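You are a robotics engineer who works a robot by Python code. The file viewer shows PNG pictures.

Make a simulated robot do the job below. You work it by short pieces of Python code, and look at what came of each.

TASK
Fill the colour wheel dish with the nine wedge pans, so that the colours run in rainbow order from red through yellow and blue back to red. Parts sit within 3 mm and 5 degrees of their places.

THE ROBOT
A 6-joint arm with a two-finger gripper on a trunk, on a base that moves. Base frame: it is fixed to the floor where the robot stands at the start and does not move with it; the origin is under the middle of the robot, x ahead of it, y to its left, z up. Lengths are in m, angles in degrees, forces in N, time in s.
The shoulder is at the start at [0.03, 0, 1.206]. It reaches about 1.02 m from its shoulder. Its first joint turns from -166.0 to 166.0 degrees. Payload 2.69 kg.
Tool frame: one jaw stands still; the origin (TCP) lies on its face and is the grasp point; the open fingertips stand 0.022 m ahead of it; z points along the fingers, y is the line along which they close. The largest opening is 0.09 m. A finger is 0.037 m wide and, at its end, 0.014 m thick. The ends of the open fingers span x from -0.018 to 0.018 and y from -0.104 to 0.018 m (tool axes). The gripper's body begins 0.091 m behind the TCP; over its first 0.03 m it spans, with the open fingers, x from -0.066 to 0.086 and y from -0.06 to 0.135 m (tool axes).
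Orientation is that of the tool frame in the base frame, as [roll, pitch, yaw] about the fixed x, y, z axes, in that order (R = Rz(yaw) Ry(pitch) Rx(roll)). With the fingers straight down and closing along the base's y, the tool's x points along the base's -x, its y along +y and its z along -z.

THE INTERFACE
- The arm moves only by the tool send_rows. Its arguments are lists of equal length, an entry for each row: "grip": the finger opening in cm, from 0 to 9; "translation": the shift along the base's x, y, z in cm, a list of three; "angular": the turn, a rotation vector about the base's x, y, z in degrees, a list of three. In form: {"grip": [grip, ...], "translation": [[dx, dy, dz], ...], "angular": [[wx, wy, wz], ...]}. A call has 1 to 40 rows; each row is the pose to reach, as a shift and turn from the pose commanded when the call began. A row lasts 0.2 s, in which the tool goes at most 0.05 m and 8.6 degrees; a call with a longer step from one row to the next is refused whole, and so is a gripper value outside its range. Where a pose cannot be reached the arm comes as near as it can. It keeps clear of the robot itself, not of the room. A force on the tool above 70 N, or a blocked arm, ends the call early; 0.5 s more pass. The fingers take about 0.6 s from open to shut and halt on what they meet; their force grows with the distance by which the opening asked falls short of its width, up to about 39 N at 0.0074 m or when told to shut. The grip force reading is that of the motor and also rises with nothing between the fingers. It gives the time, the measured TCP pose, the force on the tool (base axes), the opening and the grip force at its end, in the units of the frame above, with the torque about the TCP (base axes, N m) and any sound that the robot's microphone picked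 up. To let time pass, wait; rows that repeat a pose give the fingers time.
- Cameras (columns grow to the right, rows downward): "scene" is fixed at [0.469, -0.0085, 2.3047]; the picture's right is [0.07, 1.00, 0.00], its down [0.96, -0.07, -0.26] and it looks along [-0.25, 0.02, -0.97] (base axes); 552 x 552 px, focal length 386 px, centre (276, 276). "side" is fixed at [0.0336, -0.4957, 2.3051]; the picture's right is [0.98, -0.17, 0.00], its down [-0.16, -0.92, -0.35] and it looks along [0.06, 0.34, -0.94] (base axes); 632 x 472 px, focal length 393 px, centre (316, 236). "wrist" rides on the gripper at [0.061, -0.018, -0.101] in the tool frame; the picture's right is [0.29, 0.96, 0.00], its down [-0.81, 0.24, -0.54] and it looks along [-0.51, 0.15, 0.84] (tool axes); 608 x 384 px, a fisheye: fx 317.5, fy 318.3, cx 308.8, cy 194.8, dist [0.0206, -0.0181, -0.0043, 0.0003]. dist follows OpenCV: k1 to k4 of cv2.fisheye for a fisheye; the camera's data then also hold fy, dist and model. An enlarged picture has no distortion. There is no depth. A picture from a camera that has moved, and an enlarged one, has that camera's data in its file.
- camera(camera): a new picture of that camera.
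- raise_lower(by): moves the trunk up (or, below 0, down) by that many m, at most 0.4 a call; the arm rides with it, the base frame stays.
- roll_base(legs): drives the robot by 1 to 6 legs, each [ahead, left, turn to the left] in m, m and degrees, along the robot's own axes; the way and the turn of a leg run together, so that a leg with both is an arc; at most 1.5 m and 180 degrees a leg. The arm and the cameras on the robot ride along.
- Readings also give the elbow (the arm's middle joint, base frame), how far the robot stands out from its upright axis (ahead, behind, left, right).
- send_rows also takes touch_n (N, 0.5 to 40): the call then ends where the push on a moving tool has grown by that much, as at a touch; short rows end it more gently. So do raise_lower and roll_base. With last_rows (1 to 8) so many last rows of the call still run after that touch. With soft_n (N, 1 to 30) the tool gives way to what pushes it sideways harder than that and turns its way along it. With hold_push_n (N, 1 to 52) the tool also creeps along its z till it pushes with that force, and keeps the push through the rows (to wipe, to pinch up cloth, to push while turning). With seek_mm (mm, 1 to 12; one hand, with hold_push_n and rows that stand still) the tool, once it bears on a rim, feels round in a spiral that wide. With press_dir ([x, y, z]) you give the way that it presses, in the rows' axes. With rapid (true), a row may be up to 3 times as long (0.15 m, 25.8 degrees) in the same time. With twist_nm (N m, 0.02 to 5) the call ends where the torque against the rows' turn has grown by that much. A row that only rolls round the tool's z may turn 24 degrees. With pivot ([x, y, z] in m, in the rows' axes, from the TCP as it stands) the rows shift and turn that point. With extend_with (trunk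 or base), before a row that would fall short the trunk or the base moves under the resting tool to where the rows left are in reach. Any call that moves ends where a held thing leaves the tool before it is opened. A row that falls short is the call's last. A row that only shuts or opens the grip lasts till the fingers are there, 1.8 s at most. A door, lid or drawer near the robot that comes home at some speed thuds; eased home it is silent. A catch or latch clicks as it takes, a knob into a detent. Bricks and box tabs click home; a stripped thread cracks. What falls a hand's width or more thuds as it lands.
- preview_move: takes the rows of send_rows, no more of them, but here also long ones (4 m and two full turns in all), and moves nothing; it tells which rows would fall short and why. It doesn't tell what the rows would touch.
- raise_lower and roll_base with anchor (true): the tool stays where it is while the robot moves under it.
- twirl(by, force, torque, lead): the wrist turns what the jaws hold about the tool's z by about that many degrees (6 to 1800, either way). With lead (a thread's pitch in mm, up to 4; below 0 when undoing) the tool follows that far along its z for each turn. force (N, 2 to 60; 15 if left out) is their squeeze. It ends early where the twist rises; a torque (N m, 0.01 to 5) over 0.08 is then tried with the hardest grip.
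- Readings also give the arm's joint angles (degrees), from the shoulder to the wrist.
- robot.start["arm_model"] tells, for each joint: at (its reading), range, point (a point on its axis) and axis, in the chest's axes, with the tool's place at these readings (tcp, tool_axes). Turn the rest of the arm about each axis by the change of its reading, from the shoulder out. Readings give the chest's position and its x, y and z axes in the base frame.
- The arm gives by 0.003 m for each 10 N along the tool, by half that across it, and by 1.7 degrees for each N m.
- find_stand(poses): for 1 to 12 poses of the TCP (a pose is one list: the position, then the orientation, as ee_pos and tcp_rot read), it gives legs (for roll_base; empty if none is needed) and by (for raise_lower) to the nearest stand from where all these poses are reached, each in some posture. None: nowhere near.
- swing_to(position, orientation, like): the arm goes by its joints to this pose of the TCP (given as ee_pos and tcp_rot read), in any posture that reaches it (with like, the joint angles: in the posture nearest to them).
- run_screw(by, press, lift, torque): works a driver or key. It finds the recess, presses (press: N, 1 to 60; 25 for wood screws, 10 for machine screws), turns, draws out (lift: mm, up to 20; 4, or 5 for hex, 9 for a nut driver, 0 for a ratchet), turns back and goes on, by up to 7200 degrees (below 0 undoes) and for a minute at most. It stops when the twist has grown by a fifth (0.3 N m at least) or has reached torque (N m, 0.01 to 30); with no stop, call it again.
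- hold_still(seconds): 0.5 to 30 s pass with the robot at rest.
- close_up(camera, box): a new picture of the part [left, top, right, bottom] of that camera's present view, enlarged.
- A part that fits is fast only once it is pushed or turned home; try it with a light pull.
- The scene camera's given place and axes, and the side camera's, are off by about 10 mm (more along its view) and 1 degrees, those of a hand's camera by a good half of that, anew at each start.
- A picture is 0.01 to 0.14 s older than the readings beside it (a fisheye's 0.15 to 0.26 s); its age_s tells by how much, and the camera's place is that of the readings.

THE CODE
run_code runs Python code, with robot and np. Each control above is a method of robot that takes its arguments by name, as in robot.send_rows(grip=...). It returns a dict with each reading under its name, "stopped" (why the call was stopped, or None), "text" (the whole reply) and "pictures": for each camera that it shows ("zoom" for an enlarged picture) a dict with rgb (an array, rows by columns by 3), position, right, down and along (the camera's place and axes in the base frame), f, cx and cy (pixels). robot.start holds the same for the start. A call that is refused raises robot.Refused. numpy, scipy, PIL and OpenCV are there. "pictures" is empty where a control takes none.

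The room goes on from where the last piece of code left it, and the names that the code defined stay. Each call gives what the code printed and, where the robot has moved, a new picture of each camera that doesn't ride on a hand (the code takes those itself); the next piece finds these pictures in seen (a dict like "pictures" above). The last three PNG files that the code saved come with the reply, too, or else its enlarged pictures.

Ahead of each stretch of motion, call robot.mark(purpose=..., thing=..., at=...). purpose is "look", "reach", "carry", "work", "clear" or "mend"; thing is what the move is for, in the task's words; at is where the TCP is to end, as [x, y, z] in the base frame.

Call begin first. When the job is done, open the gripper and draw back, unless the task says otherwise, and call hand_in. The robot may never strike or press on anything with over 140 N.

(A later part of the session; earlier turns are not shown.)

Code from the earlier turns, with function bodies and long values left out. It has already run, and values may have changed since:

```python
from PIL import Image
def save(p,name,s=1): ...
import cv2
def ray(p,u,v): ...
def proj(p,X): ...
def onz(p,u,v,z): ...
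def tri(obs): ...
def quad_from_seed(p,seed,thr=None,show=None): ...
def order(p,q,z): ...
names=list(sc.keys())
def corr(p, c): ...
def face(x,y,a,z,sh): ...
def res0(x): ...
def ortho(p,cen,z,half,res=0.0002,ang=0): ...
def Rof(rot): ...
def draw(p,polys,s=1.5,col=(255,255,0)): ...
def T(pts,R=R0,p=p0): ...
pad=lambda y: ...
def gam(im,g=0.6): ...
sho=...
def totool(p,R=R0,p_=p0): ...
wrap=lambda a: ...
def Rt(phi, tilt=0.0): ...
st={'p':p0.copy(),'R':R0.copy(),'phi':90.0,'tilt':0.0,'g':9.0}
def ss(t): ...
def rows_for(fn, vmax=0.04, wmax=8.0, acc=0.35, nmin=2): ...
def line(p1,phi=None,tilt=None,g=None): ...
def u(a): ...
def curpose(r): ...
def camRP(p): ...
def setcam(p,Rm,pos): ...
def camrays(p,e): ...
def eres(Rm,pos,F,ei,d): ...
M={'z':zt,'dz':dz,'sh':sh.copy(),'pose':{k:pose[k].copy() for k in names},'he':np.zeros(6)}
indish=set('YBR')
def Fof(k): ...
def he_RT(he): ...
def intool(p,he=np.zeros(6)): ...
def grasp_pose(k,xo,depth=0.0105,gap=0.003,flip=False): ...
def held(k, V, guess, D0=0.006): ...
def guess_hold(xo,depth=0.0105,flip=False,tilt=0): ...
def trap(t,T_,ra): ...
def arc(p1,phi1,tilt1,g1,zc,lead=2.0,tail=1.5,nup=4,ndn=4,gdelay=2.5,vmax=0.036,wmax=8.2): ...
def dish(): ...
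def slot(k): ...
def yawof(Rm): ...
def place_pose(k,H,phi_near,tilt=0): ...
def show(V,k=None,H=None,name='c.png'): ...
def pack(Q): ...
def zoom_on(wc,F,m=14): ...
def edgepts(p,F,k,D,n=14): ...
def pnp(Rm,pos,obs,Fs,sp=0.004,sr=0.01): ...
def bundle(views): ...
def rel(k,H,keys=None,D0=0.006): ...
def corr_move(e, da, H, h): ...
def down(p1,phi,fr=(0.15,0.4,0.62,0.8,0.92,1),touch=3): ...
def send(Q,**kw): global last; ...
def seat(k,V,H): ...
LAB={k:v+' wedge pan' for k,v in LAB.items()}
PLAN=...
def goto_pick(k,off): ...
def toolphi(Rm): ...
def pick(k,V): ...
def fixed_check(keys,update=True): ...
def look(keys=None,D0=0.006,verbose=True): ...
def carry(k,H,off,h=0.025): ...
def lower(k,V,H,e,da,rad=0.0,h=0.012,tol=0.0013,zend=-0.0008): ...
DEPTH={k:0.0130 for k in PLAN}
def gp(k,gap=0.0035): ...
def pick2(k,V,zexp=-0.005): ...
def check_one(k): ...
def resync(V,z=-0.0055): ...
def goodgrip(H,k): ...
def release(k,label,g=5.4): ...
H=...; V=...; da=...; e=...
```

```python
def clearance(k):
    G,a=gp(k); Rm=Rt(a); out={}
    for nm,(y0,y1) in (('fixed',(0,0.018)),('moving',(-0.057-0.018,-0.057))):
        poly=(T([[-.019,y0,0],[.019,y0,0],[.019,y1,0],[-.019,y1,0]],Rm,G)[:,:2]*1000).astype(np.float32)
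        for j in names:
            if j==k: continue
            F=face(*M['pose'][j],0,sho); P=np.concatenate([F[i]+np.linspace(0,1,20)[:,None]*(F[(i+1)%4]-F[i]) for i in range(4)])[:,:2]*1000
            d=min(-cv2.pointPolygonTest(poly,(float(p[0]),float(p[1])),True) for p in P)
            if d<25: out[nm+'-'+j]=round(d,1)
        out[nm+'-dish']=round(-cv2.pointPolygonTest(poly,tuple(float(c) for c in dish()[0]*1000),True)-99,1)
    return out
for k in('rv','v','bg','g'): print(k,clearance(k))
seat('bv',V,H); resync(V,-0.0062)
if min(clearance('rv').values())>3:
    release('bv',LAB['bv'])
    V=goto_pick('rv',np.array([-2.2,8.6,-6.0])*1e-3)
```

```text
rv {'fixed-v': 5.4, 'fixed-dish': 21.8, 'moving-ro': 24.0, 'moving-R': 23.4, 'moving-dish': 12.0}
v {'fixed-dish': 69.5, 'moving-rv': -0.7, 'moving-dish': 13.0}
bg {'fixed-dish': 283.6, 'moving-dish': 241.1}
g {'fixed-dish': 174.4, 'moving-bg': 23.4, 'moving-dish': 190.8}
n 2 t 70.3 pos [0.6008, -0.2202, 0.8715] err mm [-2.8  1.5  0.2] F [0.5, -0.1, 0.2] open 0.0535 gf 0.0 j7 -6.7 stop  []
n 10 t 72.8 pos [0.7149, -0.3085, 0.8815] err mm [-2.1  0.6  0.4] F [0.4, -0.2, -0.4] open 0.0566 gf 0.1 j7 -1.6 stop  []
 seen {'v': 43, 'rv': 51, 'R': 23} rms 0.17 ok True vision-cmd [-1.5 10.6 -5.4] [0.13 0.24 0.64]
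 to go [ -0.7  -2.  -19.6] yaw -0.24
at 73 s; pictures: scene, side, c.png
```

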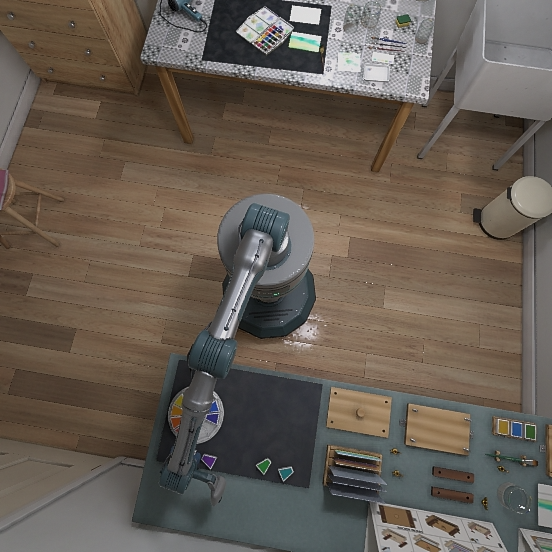

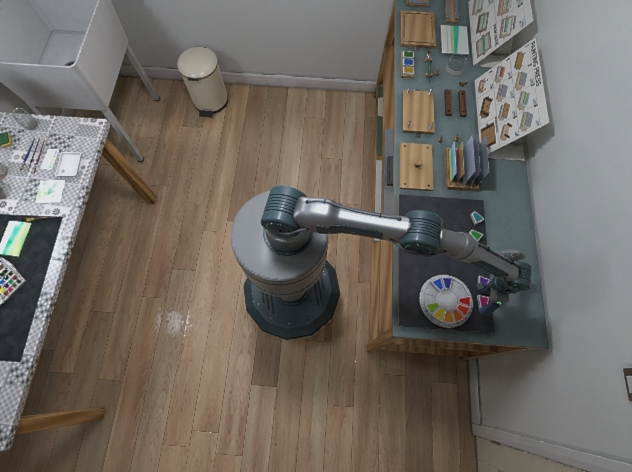

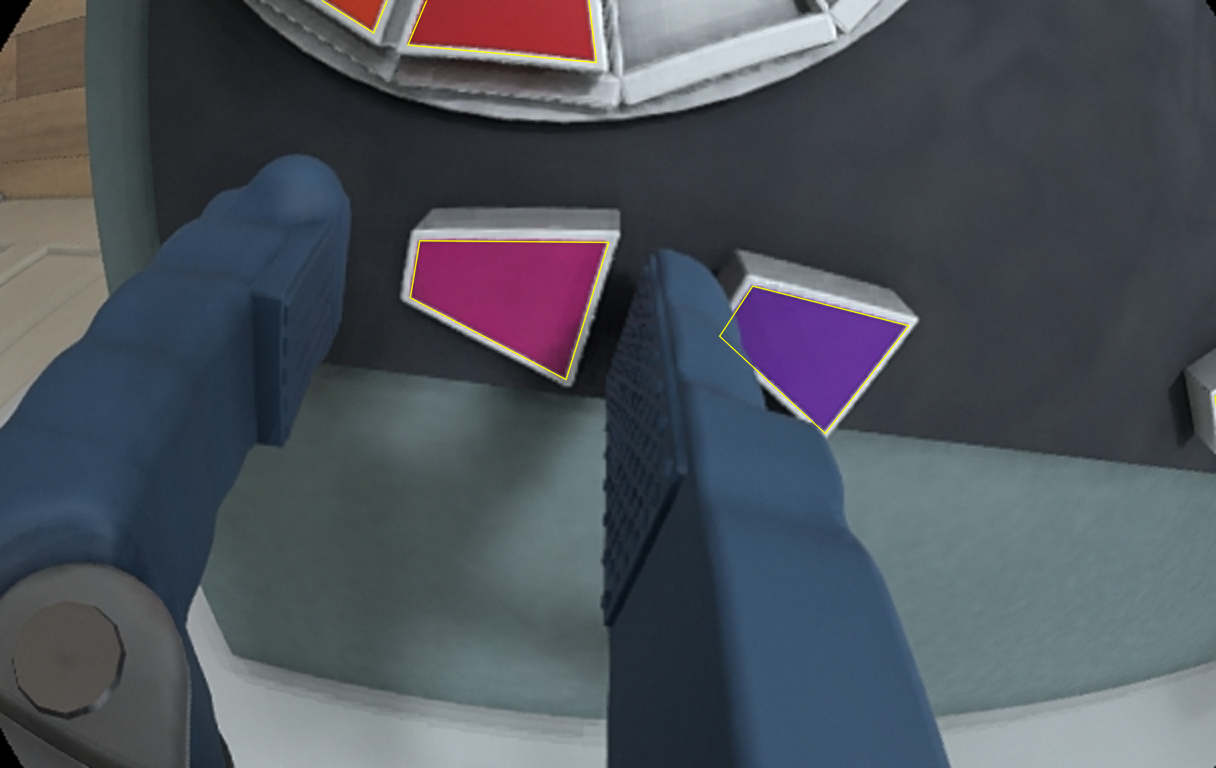

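```python
V,H=pick('rv',V)
if goodgrip(H,'rv'):
    out=carry('rv',H,np.array([-1.8,8.8,-6.0])*1e-3)
    if out:
        V,H,e,da=out
        if V['ok']: V,H,e,da=lower('rv',V,H,e,da,rad=0.0003,h=0.0125)
```

```text
n 7 t 75.5 pos [0.7114, -0.3127, 0.8618] err mm [-3.8  0.7  0.3] F [0.3, 0.7, -0.9] open 0.044 gf 18.5 j7 -1.8 stop  []
 seen {'ro': 10, 'v': 48, 'R': 21} rms 0.21 ok True vision-cmd [-0.2  8.6 -6.9] [ 0.19 -0.09  0.41]
 held rv t mm [ -3.59 -22.47   7.8 ] rot [ 0.3  -0.48 -0.19] n [21 30 14 30] rms 0.06
 pan in map [ 0.0002 -0.0005  0.0004]
n 13 t 78.5 pos [0.6565, -0.2776, 0.8951] err mm [-2.9  0.8  1.7] F [-0.3, 0.0, -0.4] open 0.044 gf 18.9 j7 50.8 stop  []
 seen {'ro': 35, 'yg': 51, 'o': 11, 'bv': 35, 'v': 51, 'Y': 34, 'B': 20, 'R': 24} rms 0.25 ok True vision-cmd [-2.8  8.  -4.4] [ 0.21 -0.19  0.4 ]
 held rv t mm [ -3.63 -22.47   7.85] rot [ 0.02 -0.13  0.02] n [10 30 30 30] rms 0.05
 pan->slot mm [  0.99   0.96 -26.4 ] radial 1.21 tang 0.66 yaw -0.09 lean [-0.04  0.46]
n 4 t 79.7 pos [0.658, -0.275, 0.8812] err mm [-2.7  2.4  1.7] F [-0.7, -0.3, -1.6] open 0.044 gf 19.2 j7 50.9 stop  []
 seen {'ro': 35, 'yg': 51, 'o': 14, 'bv': 35, 'v': 43, 'Y': 38, 'B': 20, 'R': 34} rms 0.86 ok True vision-cmd [-1.9  8.6 -4.3] [ 0.18 -0.17  0.54]
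 held rv t mm [ -3.63 -22.47   7.85] rot [-0.02 -0.   -0.01] n [ 4 30 30 30] rms 0.06
 pan->slot mm [ -1.3   -0.65 -12.65] radial -1.42 tang -0.28 yaw -0.15 lean [-0.04  0.49]
n 6 t 81.6 pos [0.658, -0.2761, 0.8675] err mm [-1.8  1.8  1. ] F [-0.3, -0.9, -0.9] open 0.044 gf 18.8 j7 50.9 stop stopped in row 6: the force on the tool changed by as much a []
 seen {'ro': 38, 'yg': 45, 'o': 15, 'bv': 35, 'v': 42, 'Y': 36, 'B': 20, 'R': 51} rms 0.31 ok True vision-cmd [-1.8  8.6 -4.2] [ 0.22 -0.14  0.59]
 held rv t mm [ -3.62 -22.48   7.83] rot [-0.02  0.04 -0.01] n [21 30 30 30] rms 0.06
 pan->slot mm [-0.44 -0.18  0.13] radial -0.47 tang -0.05 yaw -0.13 lean [-0.01  0.4 ]
at 82 s; pictures: scene, side, c.png, b.png
```

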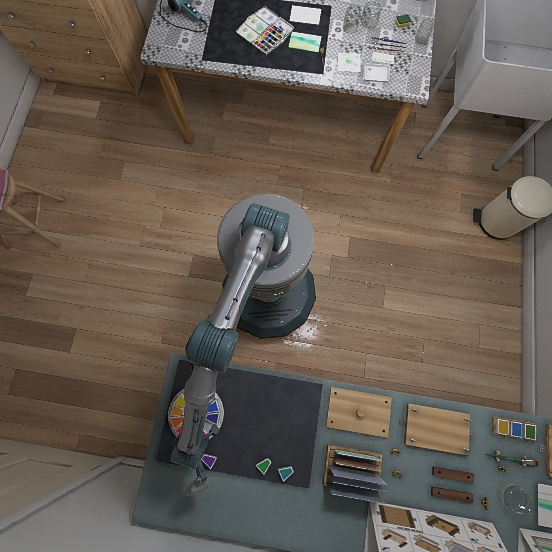

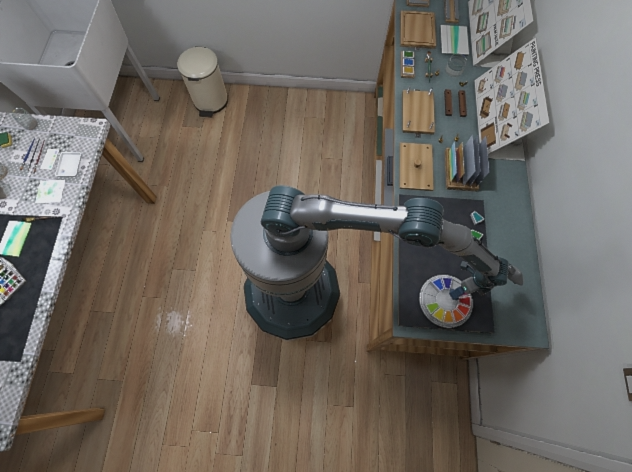

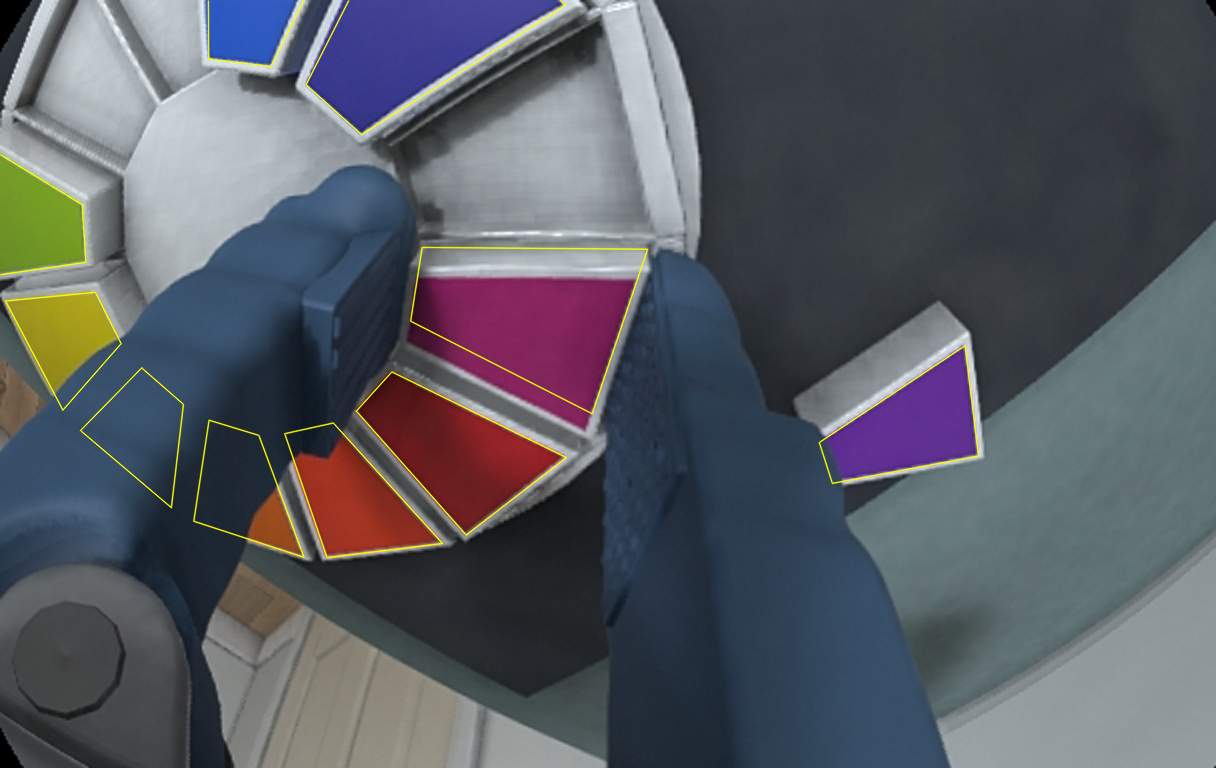

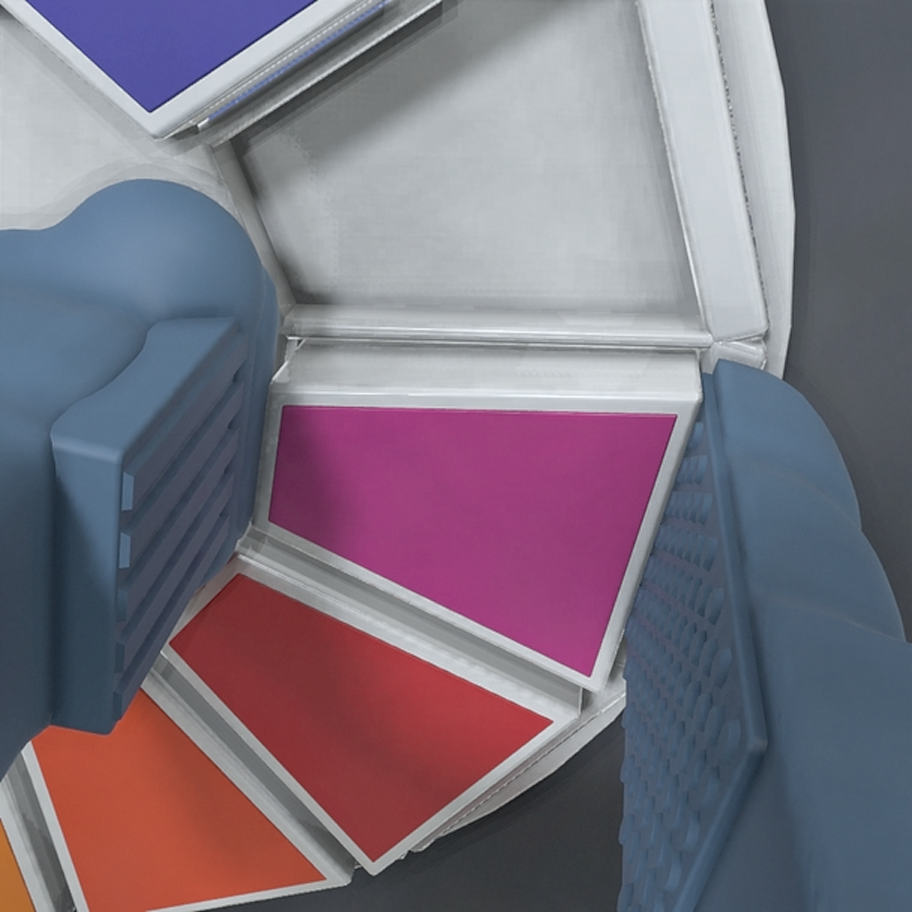

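```python
seat('rv',V,H); resync(V,-0.0055)
print(clearance('v'))
release('rv',LAB['rv'])
V=goto_pick('v',np.array([-1.6,9.2,-5.5])*1e-3)
```

```text
{'fixed-dish': 69.5, 'moving-rv': 24.2, 'moving-dish': 13.0}
n 2 t 82.5 pos [0.6577, -0.2766, 0.8701] err mm [-3.6  0.9  0.8] F [-0.1, 0.2, -0.5] open 0.054 gf 0.1 j7 50.9 stop  []
n 12 t 85.6 pos [0.7433, -0.242, 0.8816] err mm [-3.1  1.4 -0. ] F [-0.2, -0.6, -0.9] open 0.0569 gf 0.0 j7 14.9 stop  []
 seen {'ro': 51, 'v': 51, 'g': 38, 'R': 37} rms 0.2 ok True vision-cmd [-1.6 10.8 -4.8] [0.02 0.2  0.21]
 to go [ -0.   -1.6 -19.7] yaw 0.19
at 86 s; pictures: scene, side, c.png
```

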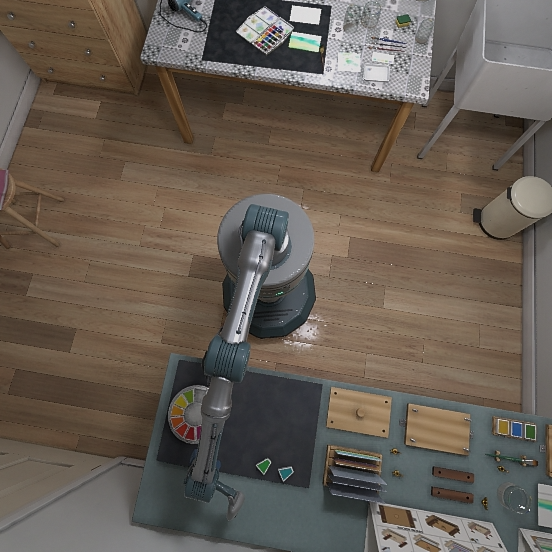

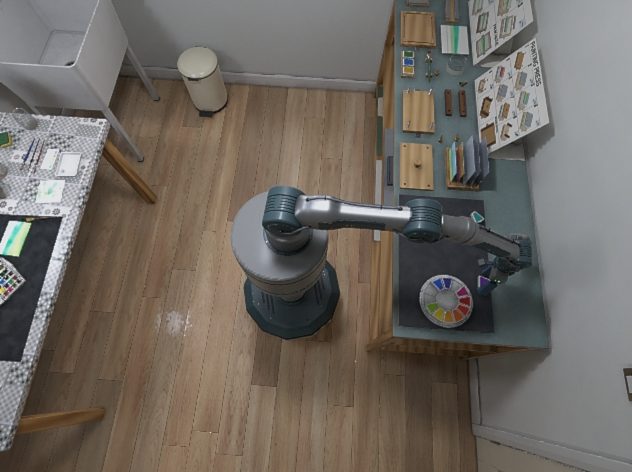

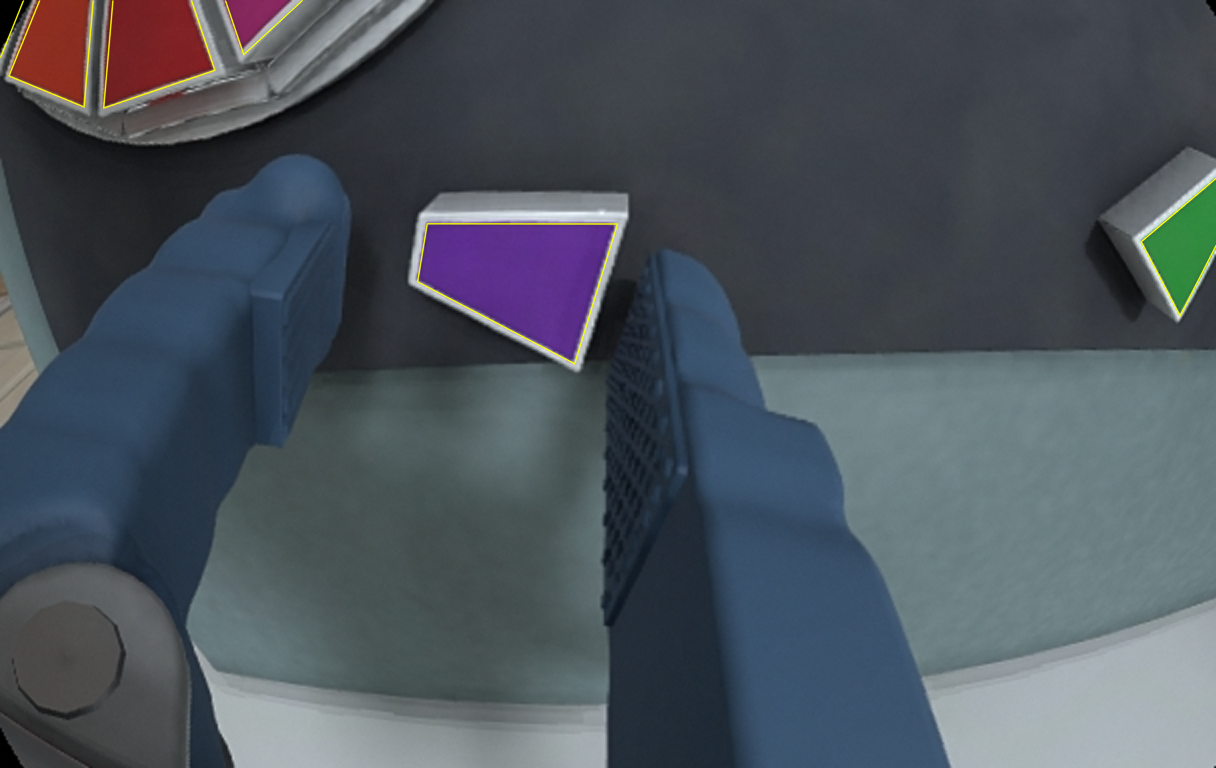

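```python
V,H=pick('v',V)
if goodgrip(H,'v'):
    out=carry('v',H,np.array([-2.0,8.8,-5.0])*1e-3)
    if out:
        V,H,e,da=out
        if V['ok']: V,H,e,da=lower('v',V,H,e,da,rad=-0.0005,h=0.013)
```

```text
n 7 t 87.3 pos [0.7425, -0.2456, 0.8644] err mm [-2.5  1.5  2.4] F [-0.2, -0.4, 0.0] open 0.0435 gf 19.1 j7 13.7 stop  []
 seen {'ro': 51, 'g': 17, 'R': 36} rms 0.27 ok True vision-cmd [-1.6  9.9 -5.1] [ 0.11 -0.26  0.59]
 held v t mm [  0.23 -22.54  10.22] rot [ 0.48  0.02 -0.2 ] n [21 30 30 30] rms 0.06
 pan in map [0.0004 0.     0.0003]
n 10 t 89.6 pos [0.6358, -0.2417, 0.8937] err mm [-2.6  2.3 -1.1] F [0.1, -0.1, -1.6] open 0.0435 gf 19.0 j7 23.2 stop  []
 seen {'yo': 44, 'yg': 51, 'bv': 51, 'rv': 25, 'g': 50, 'Y': 51, 'B': 30, 'R': 31} rms 1.13 ok True vision-cmd [-1.9  9.2 -4.5] [0.06 0.09 0.48]
 held v t mm [  0.26 -22.46  10.17] rot [0.07 0.03 0.01] n [21 30 30 30] rms 0.05
 pan->slot mm [-2.000e-02 -3.900e-01 -2.553e+01] radial -0.29 tang -0.25 yaw -0.18 lean [0.51 0.3 ]
n 4 t 91.0 pos [0.6356, -0.2433, 0.8831] err mm [-2.4  1.5  0.9] F [0.2, -0.6, -0.5] open 0.0435 gf 18.5 j7 23.5 stop  []
 seen {'yo': 40, 'ro': 12, 'yg': 51, 'bv': 51, 'rv': 33, 'g': 33, 'Y': 51, 'B': 30, 'R': 33} rms 1.33 ok True vision-cmd [-1.7  9.  -5.2] [0.12 0.13 0.19]
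 held v t mm [  0.22 -22.49  10.26] rot [-0.02 -0.01 -0.01] n [21 30 30 30] rms 0.06
 pan->slot mm [  0.22   0.57 -12.21] radial 0.56 tang 0.25 yaw 0.28 lean [0.53 0.23]
n 6 t 92.6 pos [0.6362, -0.2431, 0.874] err mm [-1.7  1.4  4.3] F [0.5, 0.4, -0.9] open 0.0435 gf 19.1 j7 23.5 stop stopped in row 6: the force on the tool changed by as much a []
 seen {'yo': 42, 'ro': 14, 'yg': 51, 'bv': 51, 'rv': 50, 'g': 26, 'Y': 51, 'B': 30, 'R': 36} rms 1.46 ok True vision-cmd [-1.4  9.  -1.8] [0.11 0.15 0.08]
 held v t mm [  0.22 -22.49  10.25] rot [ 0. -0.  0.] n [21 30 30 30] rms 0.07
 pan->slot mm [ 0.09  0.27 -3.18] radial 0.26 tang 0.12 yaw 0.25 lean [0.55 0.24]
at 93 s; pictures: scene, side, c.png, b.png
```

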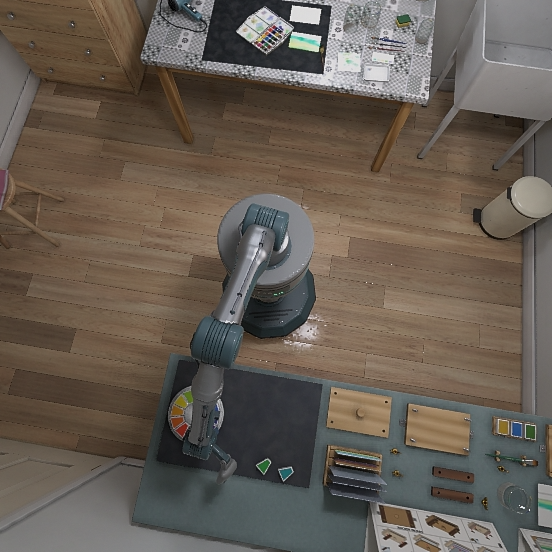

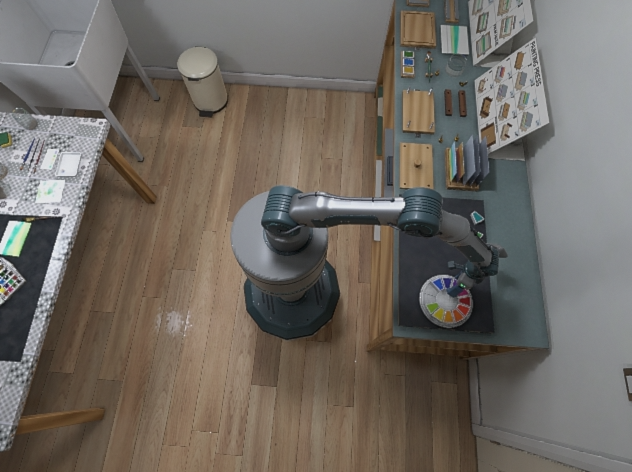

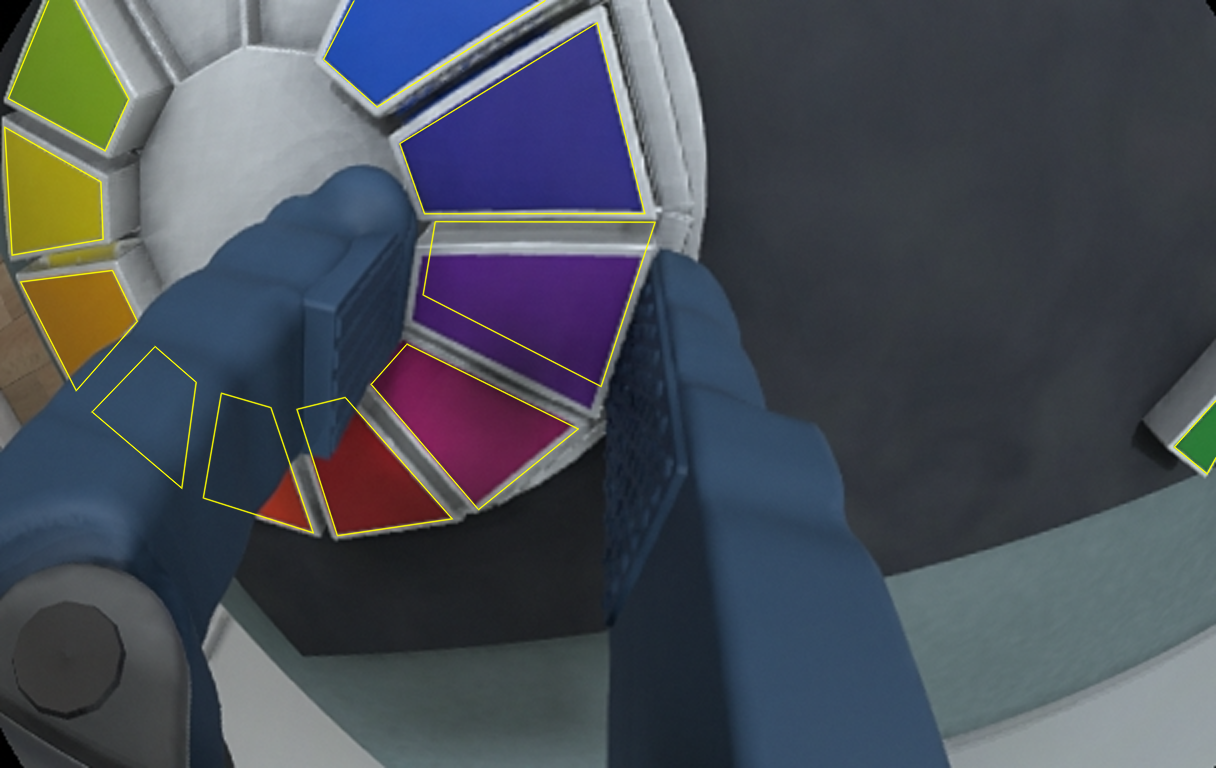

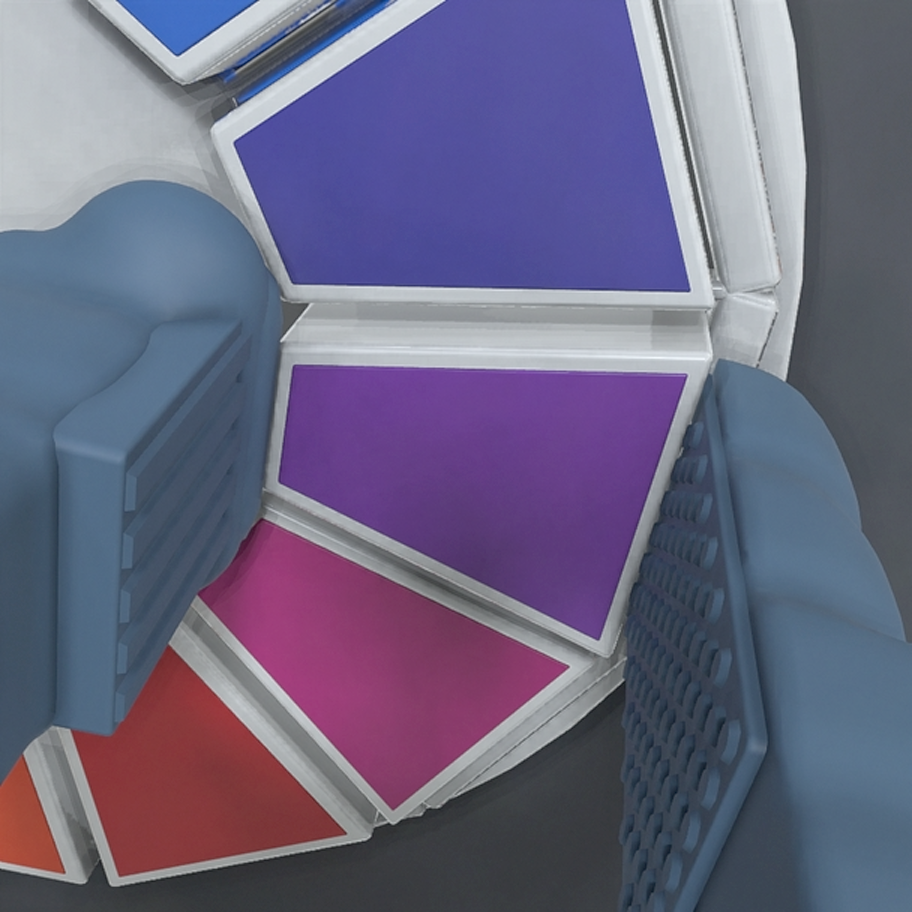

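```python
seat('v',V,H); resync(V,-0.0055)
release('v',LAB['v'])
V,H,e,da=check_one('v')
PLAN['g']=(True,0.008); PLAN['bg']=(False,0.0); DEPTH['g']=0.0118; DEPTH['bg']=0.0114
print(clearance('g'),gp('g'))
if abs(e[2])<0.0008:
    V=goto_pick('g',np.array([-2.8,9.2,-5.5])*1e-3)
```

```text
n 2 t 93.5 pos [0.6356, -0.2444, 0.8756] err mm [-3.3 -0.9  0.6] F [0.5, 1.1, -1.0] open 0.0536 gf 0.1 j7 22.9 stop  []
 seen {'yo': 31, 'ro': 20, 'yg': 51, 'bv': 51, 'rv': 42, 'g': 28, 'Y': 51, 'B': 30, 'R': 45} rms 1.39 ok True vision-cmd [-2.8  7.8 -7.1] [0.23 0.11 0.57]
 seen {'yo': 31, 'ro': 20, 'yg': 51, 'bv': 51, 'rv': 42, 'g': 28, 'Y': 51, 'B': 30, 'R': 45} rms 1.39 ok True vision-cmd [-2.8  7.8 -7.1] [0.23 0.11 0.57]
 held v t mm [  0.21 -23.28  12.22] rot [-3.    0.45 -0.59] n [21 30 30 30] rms 0.06
 pan->slot mm [ 0.18  0.35 -1.08] radial 0.37 tang 0.12 yaw -0.32 lean [-1.77 -2.47]
{'fixed-dish': 181.6, 'moving-dish': 166.0} (array([ 0.7404857 , -0.04640345,  0.85651546]), np.float64(128.3020977968042))
at 94 s; pictures: scene, side, 608_zoom.png, 609_zoom.png, 610_zoom.png
```

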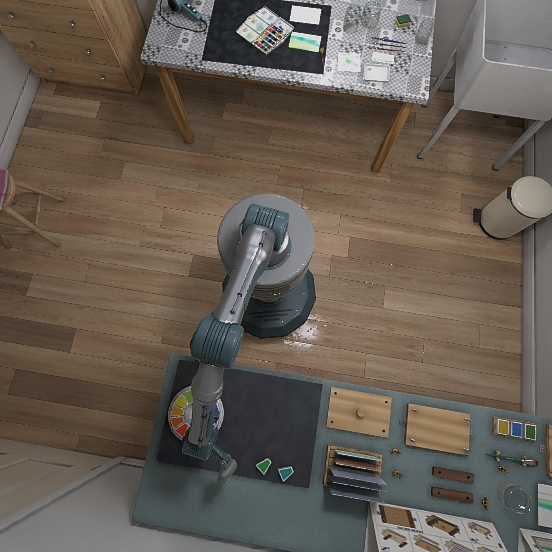

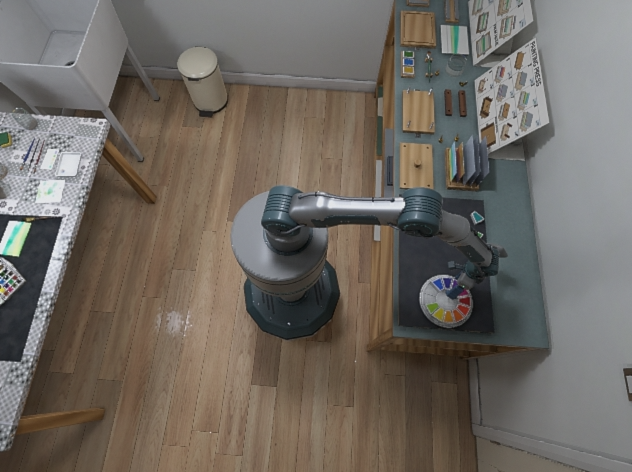

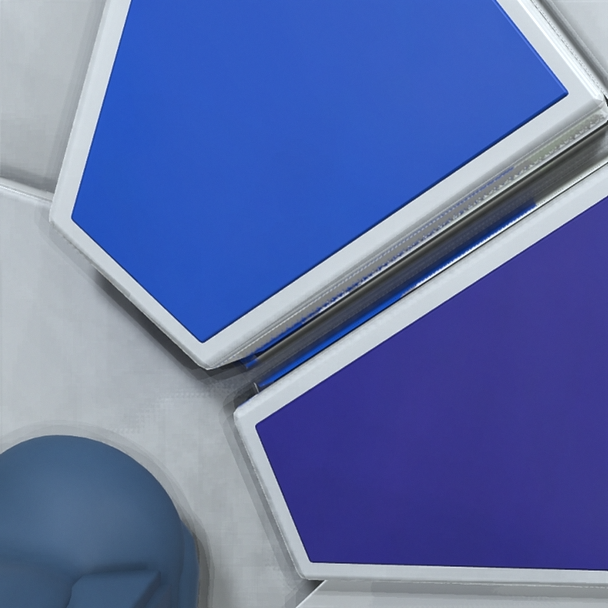

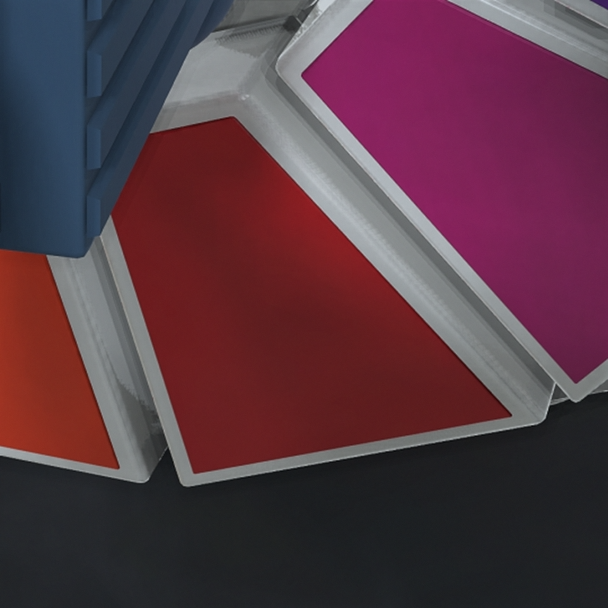

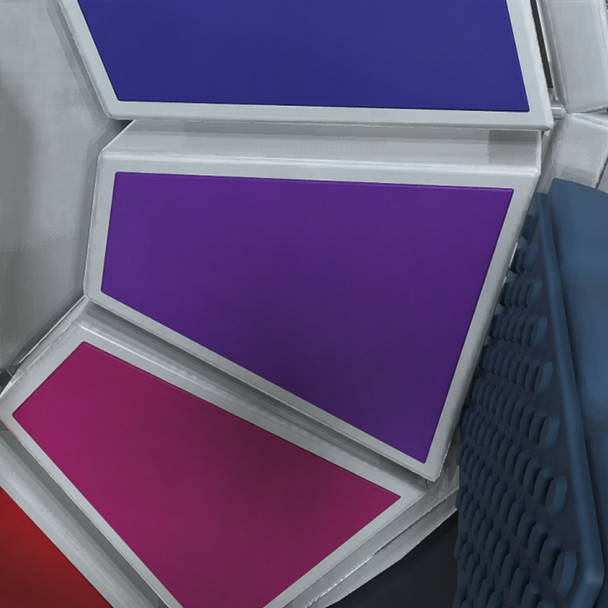

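```python
p1=st['p']+u(st['phi'])*0.003
robot.mark(purpose='clear',thing=LAB['v'],at=p1.tolist())
send([(p1,st['phi'],0,5.4)])
V,H,e,da=check_one('v')
zz=robot.close_up(camera='wrist',box=[150,50,380,270])['pictures']['zoom']; Image.fromarray(gam(draw(zz,[],1.5),0.7)).save('b.png')
```

```text
n 1 t 94.1 pos [0.6362, -0.2417, 0.8767] err mm [-4.9 -0.3  1.7] F [0.5, 0.3, -1.1] open 0.0536 gf 0.0 j7 23.2 stop  []
 seen {'yo': 32, 'ro': 18, 'yg': 51, 'bv': 51, 'rv': 42, 'g': 30, 'Y': 51, 'B': 30, 'R': 42} rms 1.35 ok True vision-cmd [-3.5  7.2 -5.5] [0.24 0.14 0.55]
 seen {'yo': 32, 'ro': 18, 'yg': 51, 'bv': 51, 'rv': 42, 'g': 30, 'Y': 51, 'B': 30, 'R': 42} rms 1.35 ok True vision-cmd [-3.5  7.2 -5.5] [0.24 0.14 0.55]
 held v t mm [  0.27 -24.51  15.05] rot [ 0.06 -0.03  0.16] n [21 30 30 30] rms 0.05
 pan->slot mm [0.23 0.42 0.19] radial 0.46 tang 0.13 yaw -0.16 lean [0.02 0.07]
at 94 s; pictures: scene, side, b.png
```

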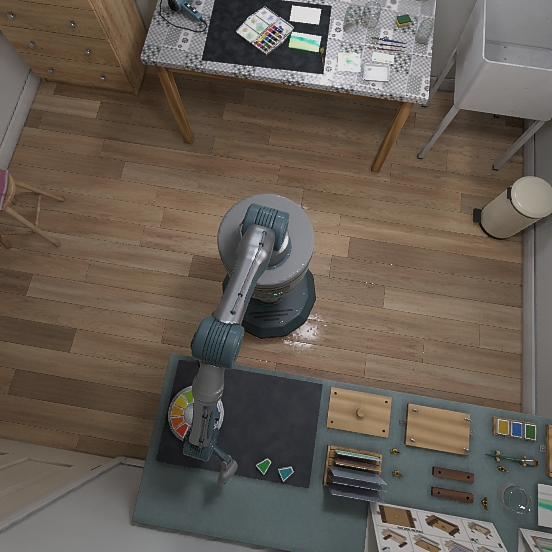

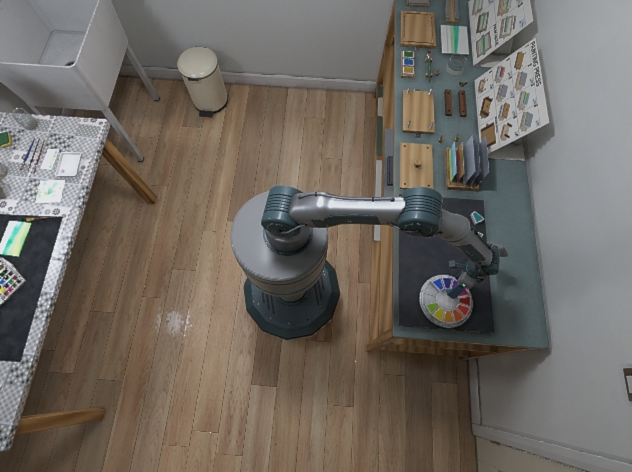

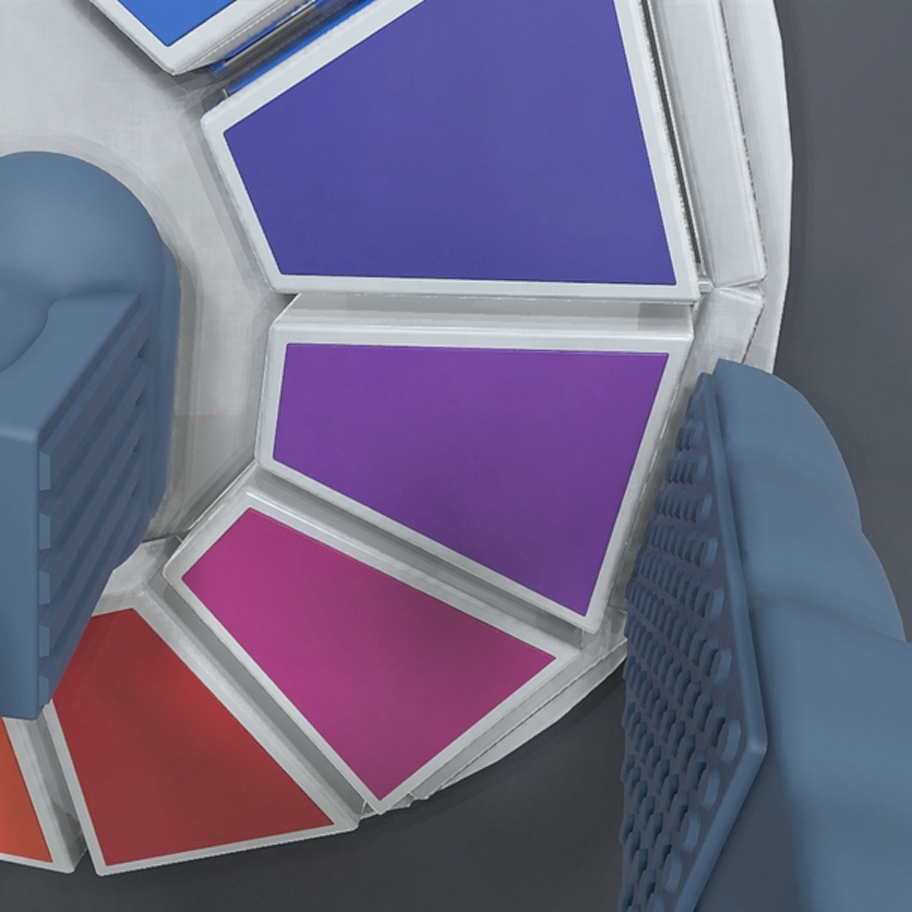

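```python
def release(k,label,g=5.4):
    p1=st['p']+u(st['phi'])*0.003+[0,0,0.0015]
    robot.mark(purpose='clear',thing=label,at=p1.tolist())
    return send([(st['p'].copy(),st['phi'],0,g),(p1,st['phi'],0,g)])
V=goto_pick('g',np.array([-2.8,9.2,-5.5])*1e-3)
fixed_check([k for k in names if k in indish]);
```

```text
n 17 t 98.5 pos [0.7414, -0.0564, 0.8817] err mm [-1.9 -0.8  0.7] F [-0.2, 1.1, 0.5] open 0.0566 gf 0.0 j7 -42.3 stop  []
 seen {'g': 51, 'bg': 33} rms 0.07 ok True vision-cmd [-3.6 12.  -6. ] [-0.16  0.24  0.32]
 to go [  0.8  -2.8 -18.5] yaw 0.08
yo cams 2 n 103 moved mm [-0.01 -0.01] dz -0.2 | off slot radial -0.42 tang 0.41 yaw -0.14
ro cams 2 n 103 moved mm [0. 0.] dz -0.2 | off slot radial -0.37 tang 0.33 yaw -0.21
yg cams 2 n 103 moved mm [-0.01 -0.01] dz -0.2 | off slot radial 0.45 tang 0.21 yaw 0.06
o cams 2 n 103 moved mm [-0. -0.] dz -0.1 | off slot radial 0.31 tang 0.54 yaw -0.04
bv cams 2 n 103 moved mm [-0.07  0.02] dz -0.1 | off slot radial -0.15 tang -0.41 yaw 0.23
v cams 2 n 103 moved mm [-0.03  0.06] dz -0.1 | off slot radial -0.42 tang -0.06 yaw 0.05
rv cams 2 n 103 moved mm [-0.89 -0.08] dz -0.1 | off slot radial -0.38 tang 0.32 yaw 0.16
Y cams 2 n 103 moved mm [ 0.03 -0.04] dz -0.2
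B hidden
R cams 2 n 103 moved mm [0.1 0. ] dz -0.1
at 98 s; pictures: scene, side, c.png
```

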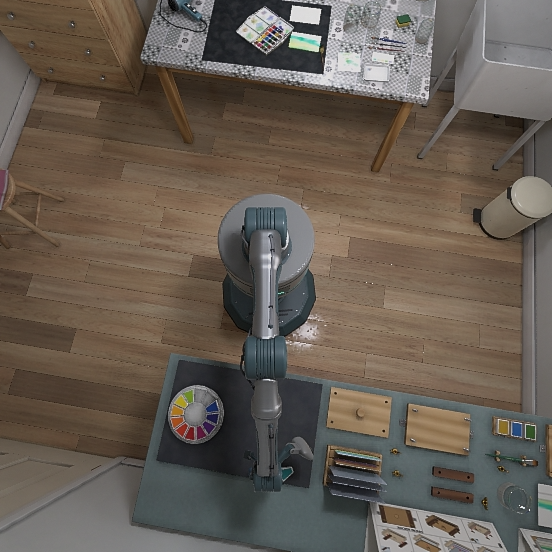

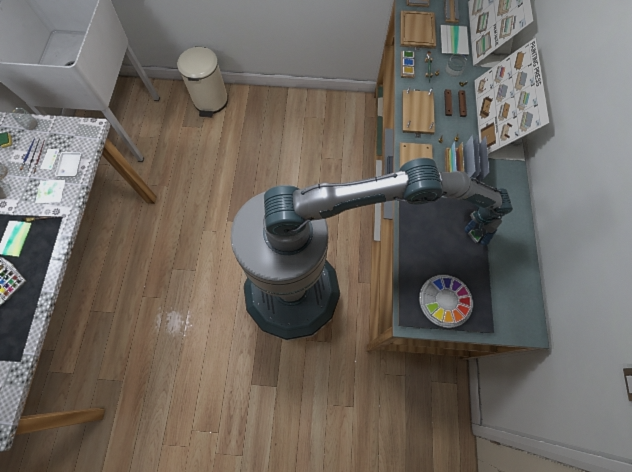

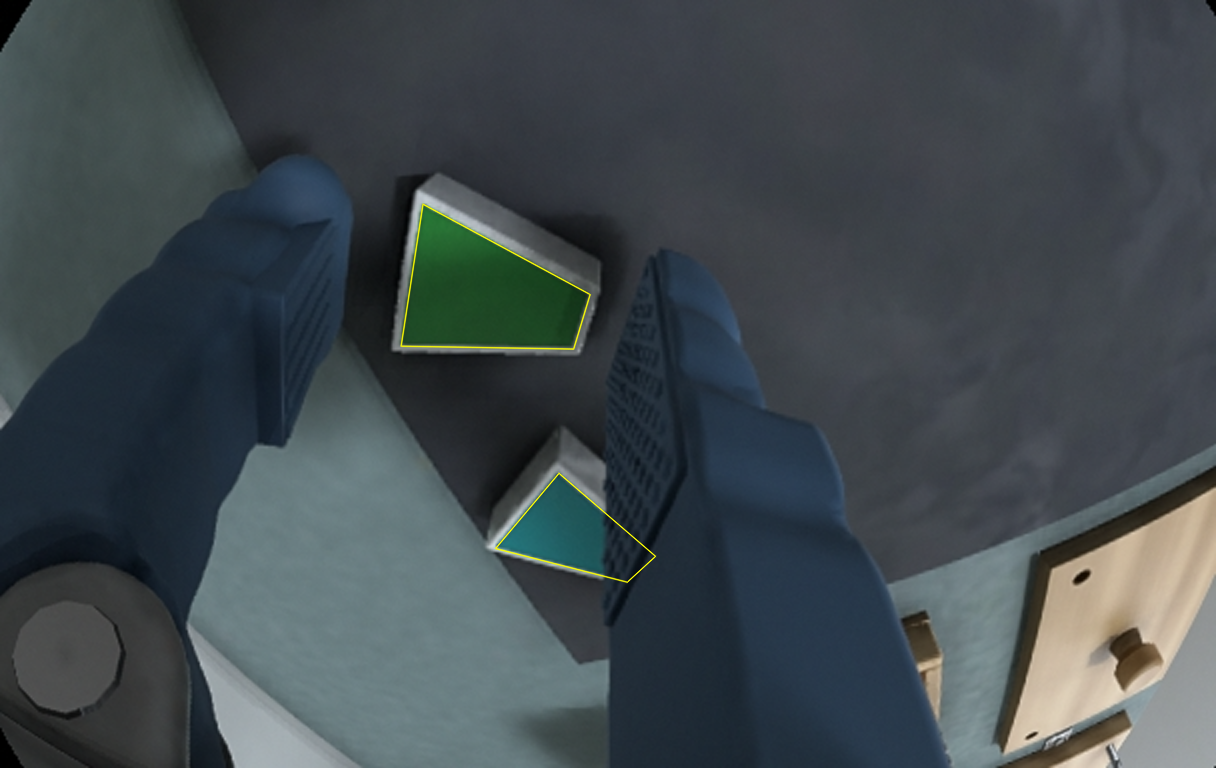

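```python
V,H=pick('g',V)
if goodgrip(H,'g'):
    out=carry('g',H,np.array([-2.4,7.6,-5.5])*1e-3)
    if out:
        V,H,e,da=out
        if V['ok']: V,H,e,da=lower('g',V,H,e,da,rad=0.0004,h=0.0125)
```

```text
n 7 t 100.2 pos [0.7431, -0.06, 0.8628] err mm [-2.5  0.3  0.3] F [-0.4, 0.1, -0.6] open 0.0434 gf 18.8 j7 -42.7 stop  []
 seen {'bg': 28} rms 0.03 ok False vision-cmd [-2.6 12.2 -7.7] [0.01 0.15 0.13]
 held g t mm [ -8.18 -22.52   9.66] rot [ 0.22 -0.34 -0.18] n [21 30 30 30] rms 0.05
 pan in map [ 0.0004  0.001  -0.0012]
n 24 t 105.2 pos [0.5394, -0.2849, 0.8941] err mm [-2.5  0.6 -0.6] F [0.1, -0.4, -0.2] open 0.0434 gf 19.1 j7 76.2 stop  []
 seen {'ro': 47, 'yg': 23, 'bv': 51, 'v': 51, 'rv': 51, 'Y': 30, 'B': 51, 'R': 51} rms 0.4 ok True vision-cmd [-2.4  6.4 -5.4] [0.11 0.09 0.23]
 held g t mm [ -8.11 -22.46   9.53] rot [-0.06 -0.05  0.02] n [21 30  3 30] rms 0.04
 pan->slot mm [-1.000e-02  1.130e+00 -2.529e+01] radial 0.30 tang -1.09 yaw 0.09 lean [0.35 0.22]
n 4 t 106.4 pos [0.539, -0.2841, 0.8808] err mm [-2.5  0.2 -1.1] F [-0.3, -0.1, -0.4] open 0.0434 gf 19.2 j7 76.2 stop  []
 seen {'ro': 46, 'yg': 35, 'bv': 51, 'v': 51, 'rv': 51, 'Y': 30, 'B': 51, 'R': 51} rms 0.41 ok True vision-cmd [-2.3  6.  -4.7] [0.02 0.01 0.25]
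 held g t mm [ -8.1  -22.46   9.52] rot [0.08 0.01 0.03] n [21 30  0 30] rms 0.04
 pan->slot mm [  0.27   0.36 -13.13] radial -0.17 tang -0.42 yaw 0.01 lean [0.34 0.28]
n 6 t 108.2 pos [0.5401, -0.2836, 0.8711] err mm [-1.3  0.3  2.5] F [0.7, -0.4, 0.1] open 0.0434 gf 19.4 j7 76.2 stop stopped in row 6: the force on the tool changed by as much a []
 seen {'ro': 40, 'yg': 49, 'bv': 51, 'v': 51, 'rv': 51, 'Y': 28, 'B': 51, 'R': 51} rms 0.44 ok True vision-cmd [-2.4  5.9 -4.1] [0.03 0.   0.26]
 held g t mm [ -8.13 -22.45   9.56] rot [-0.09 -0.04 -0.04] n [21 30 10 30] rms 0.04
 pan->slot mm [ 0.52  0.1  -0.37] radial -0.48 tang -0.22 yaw -0.04 lean [0.26 0.34]
at 108 s; pictures: scene, side, c.png, b.png
```

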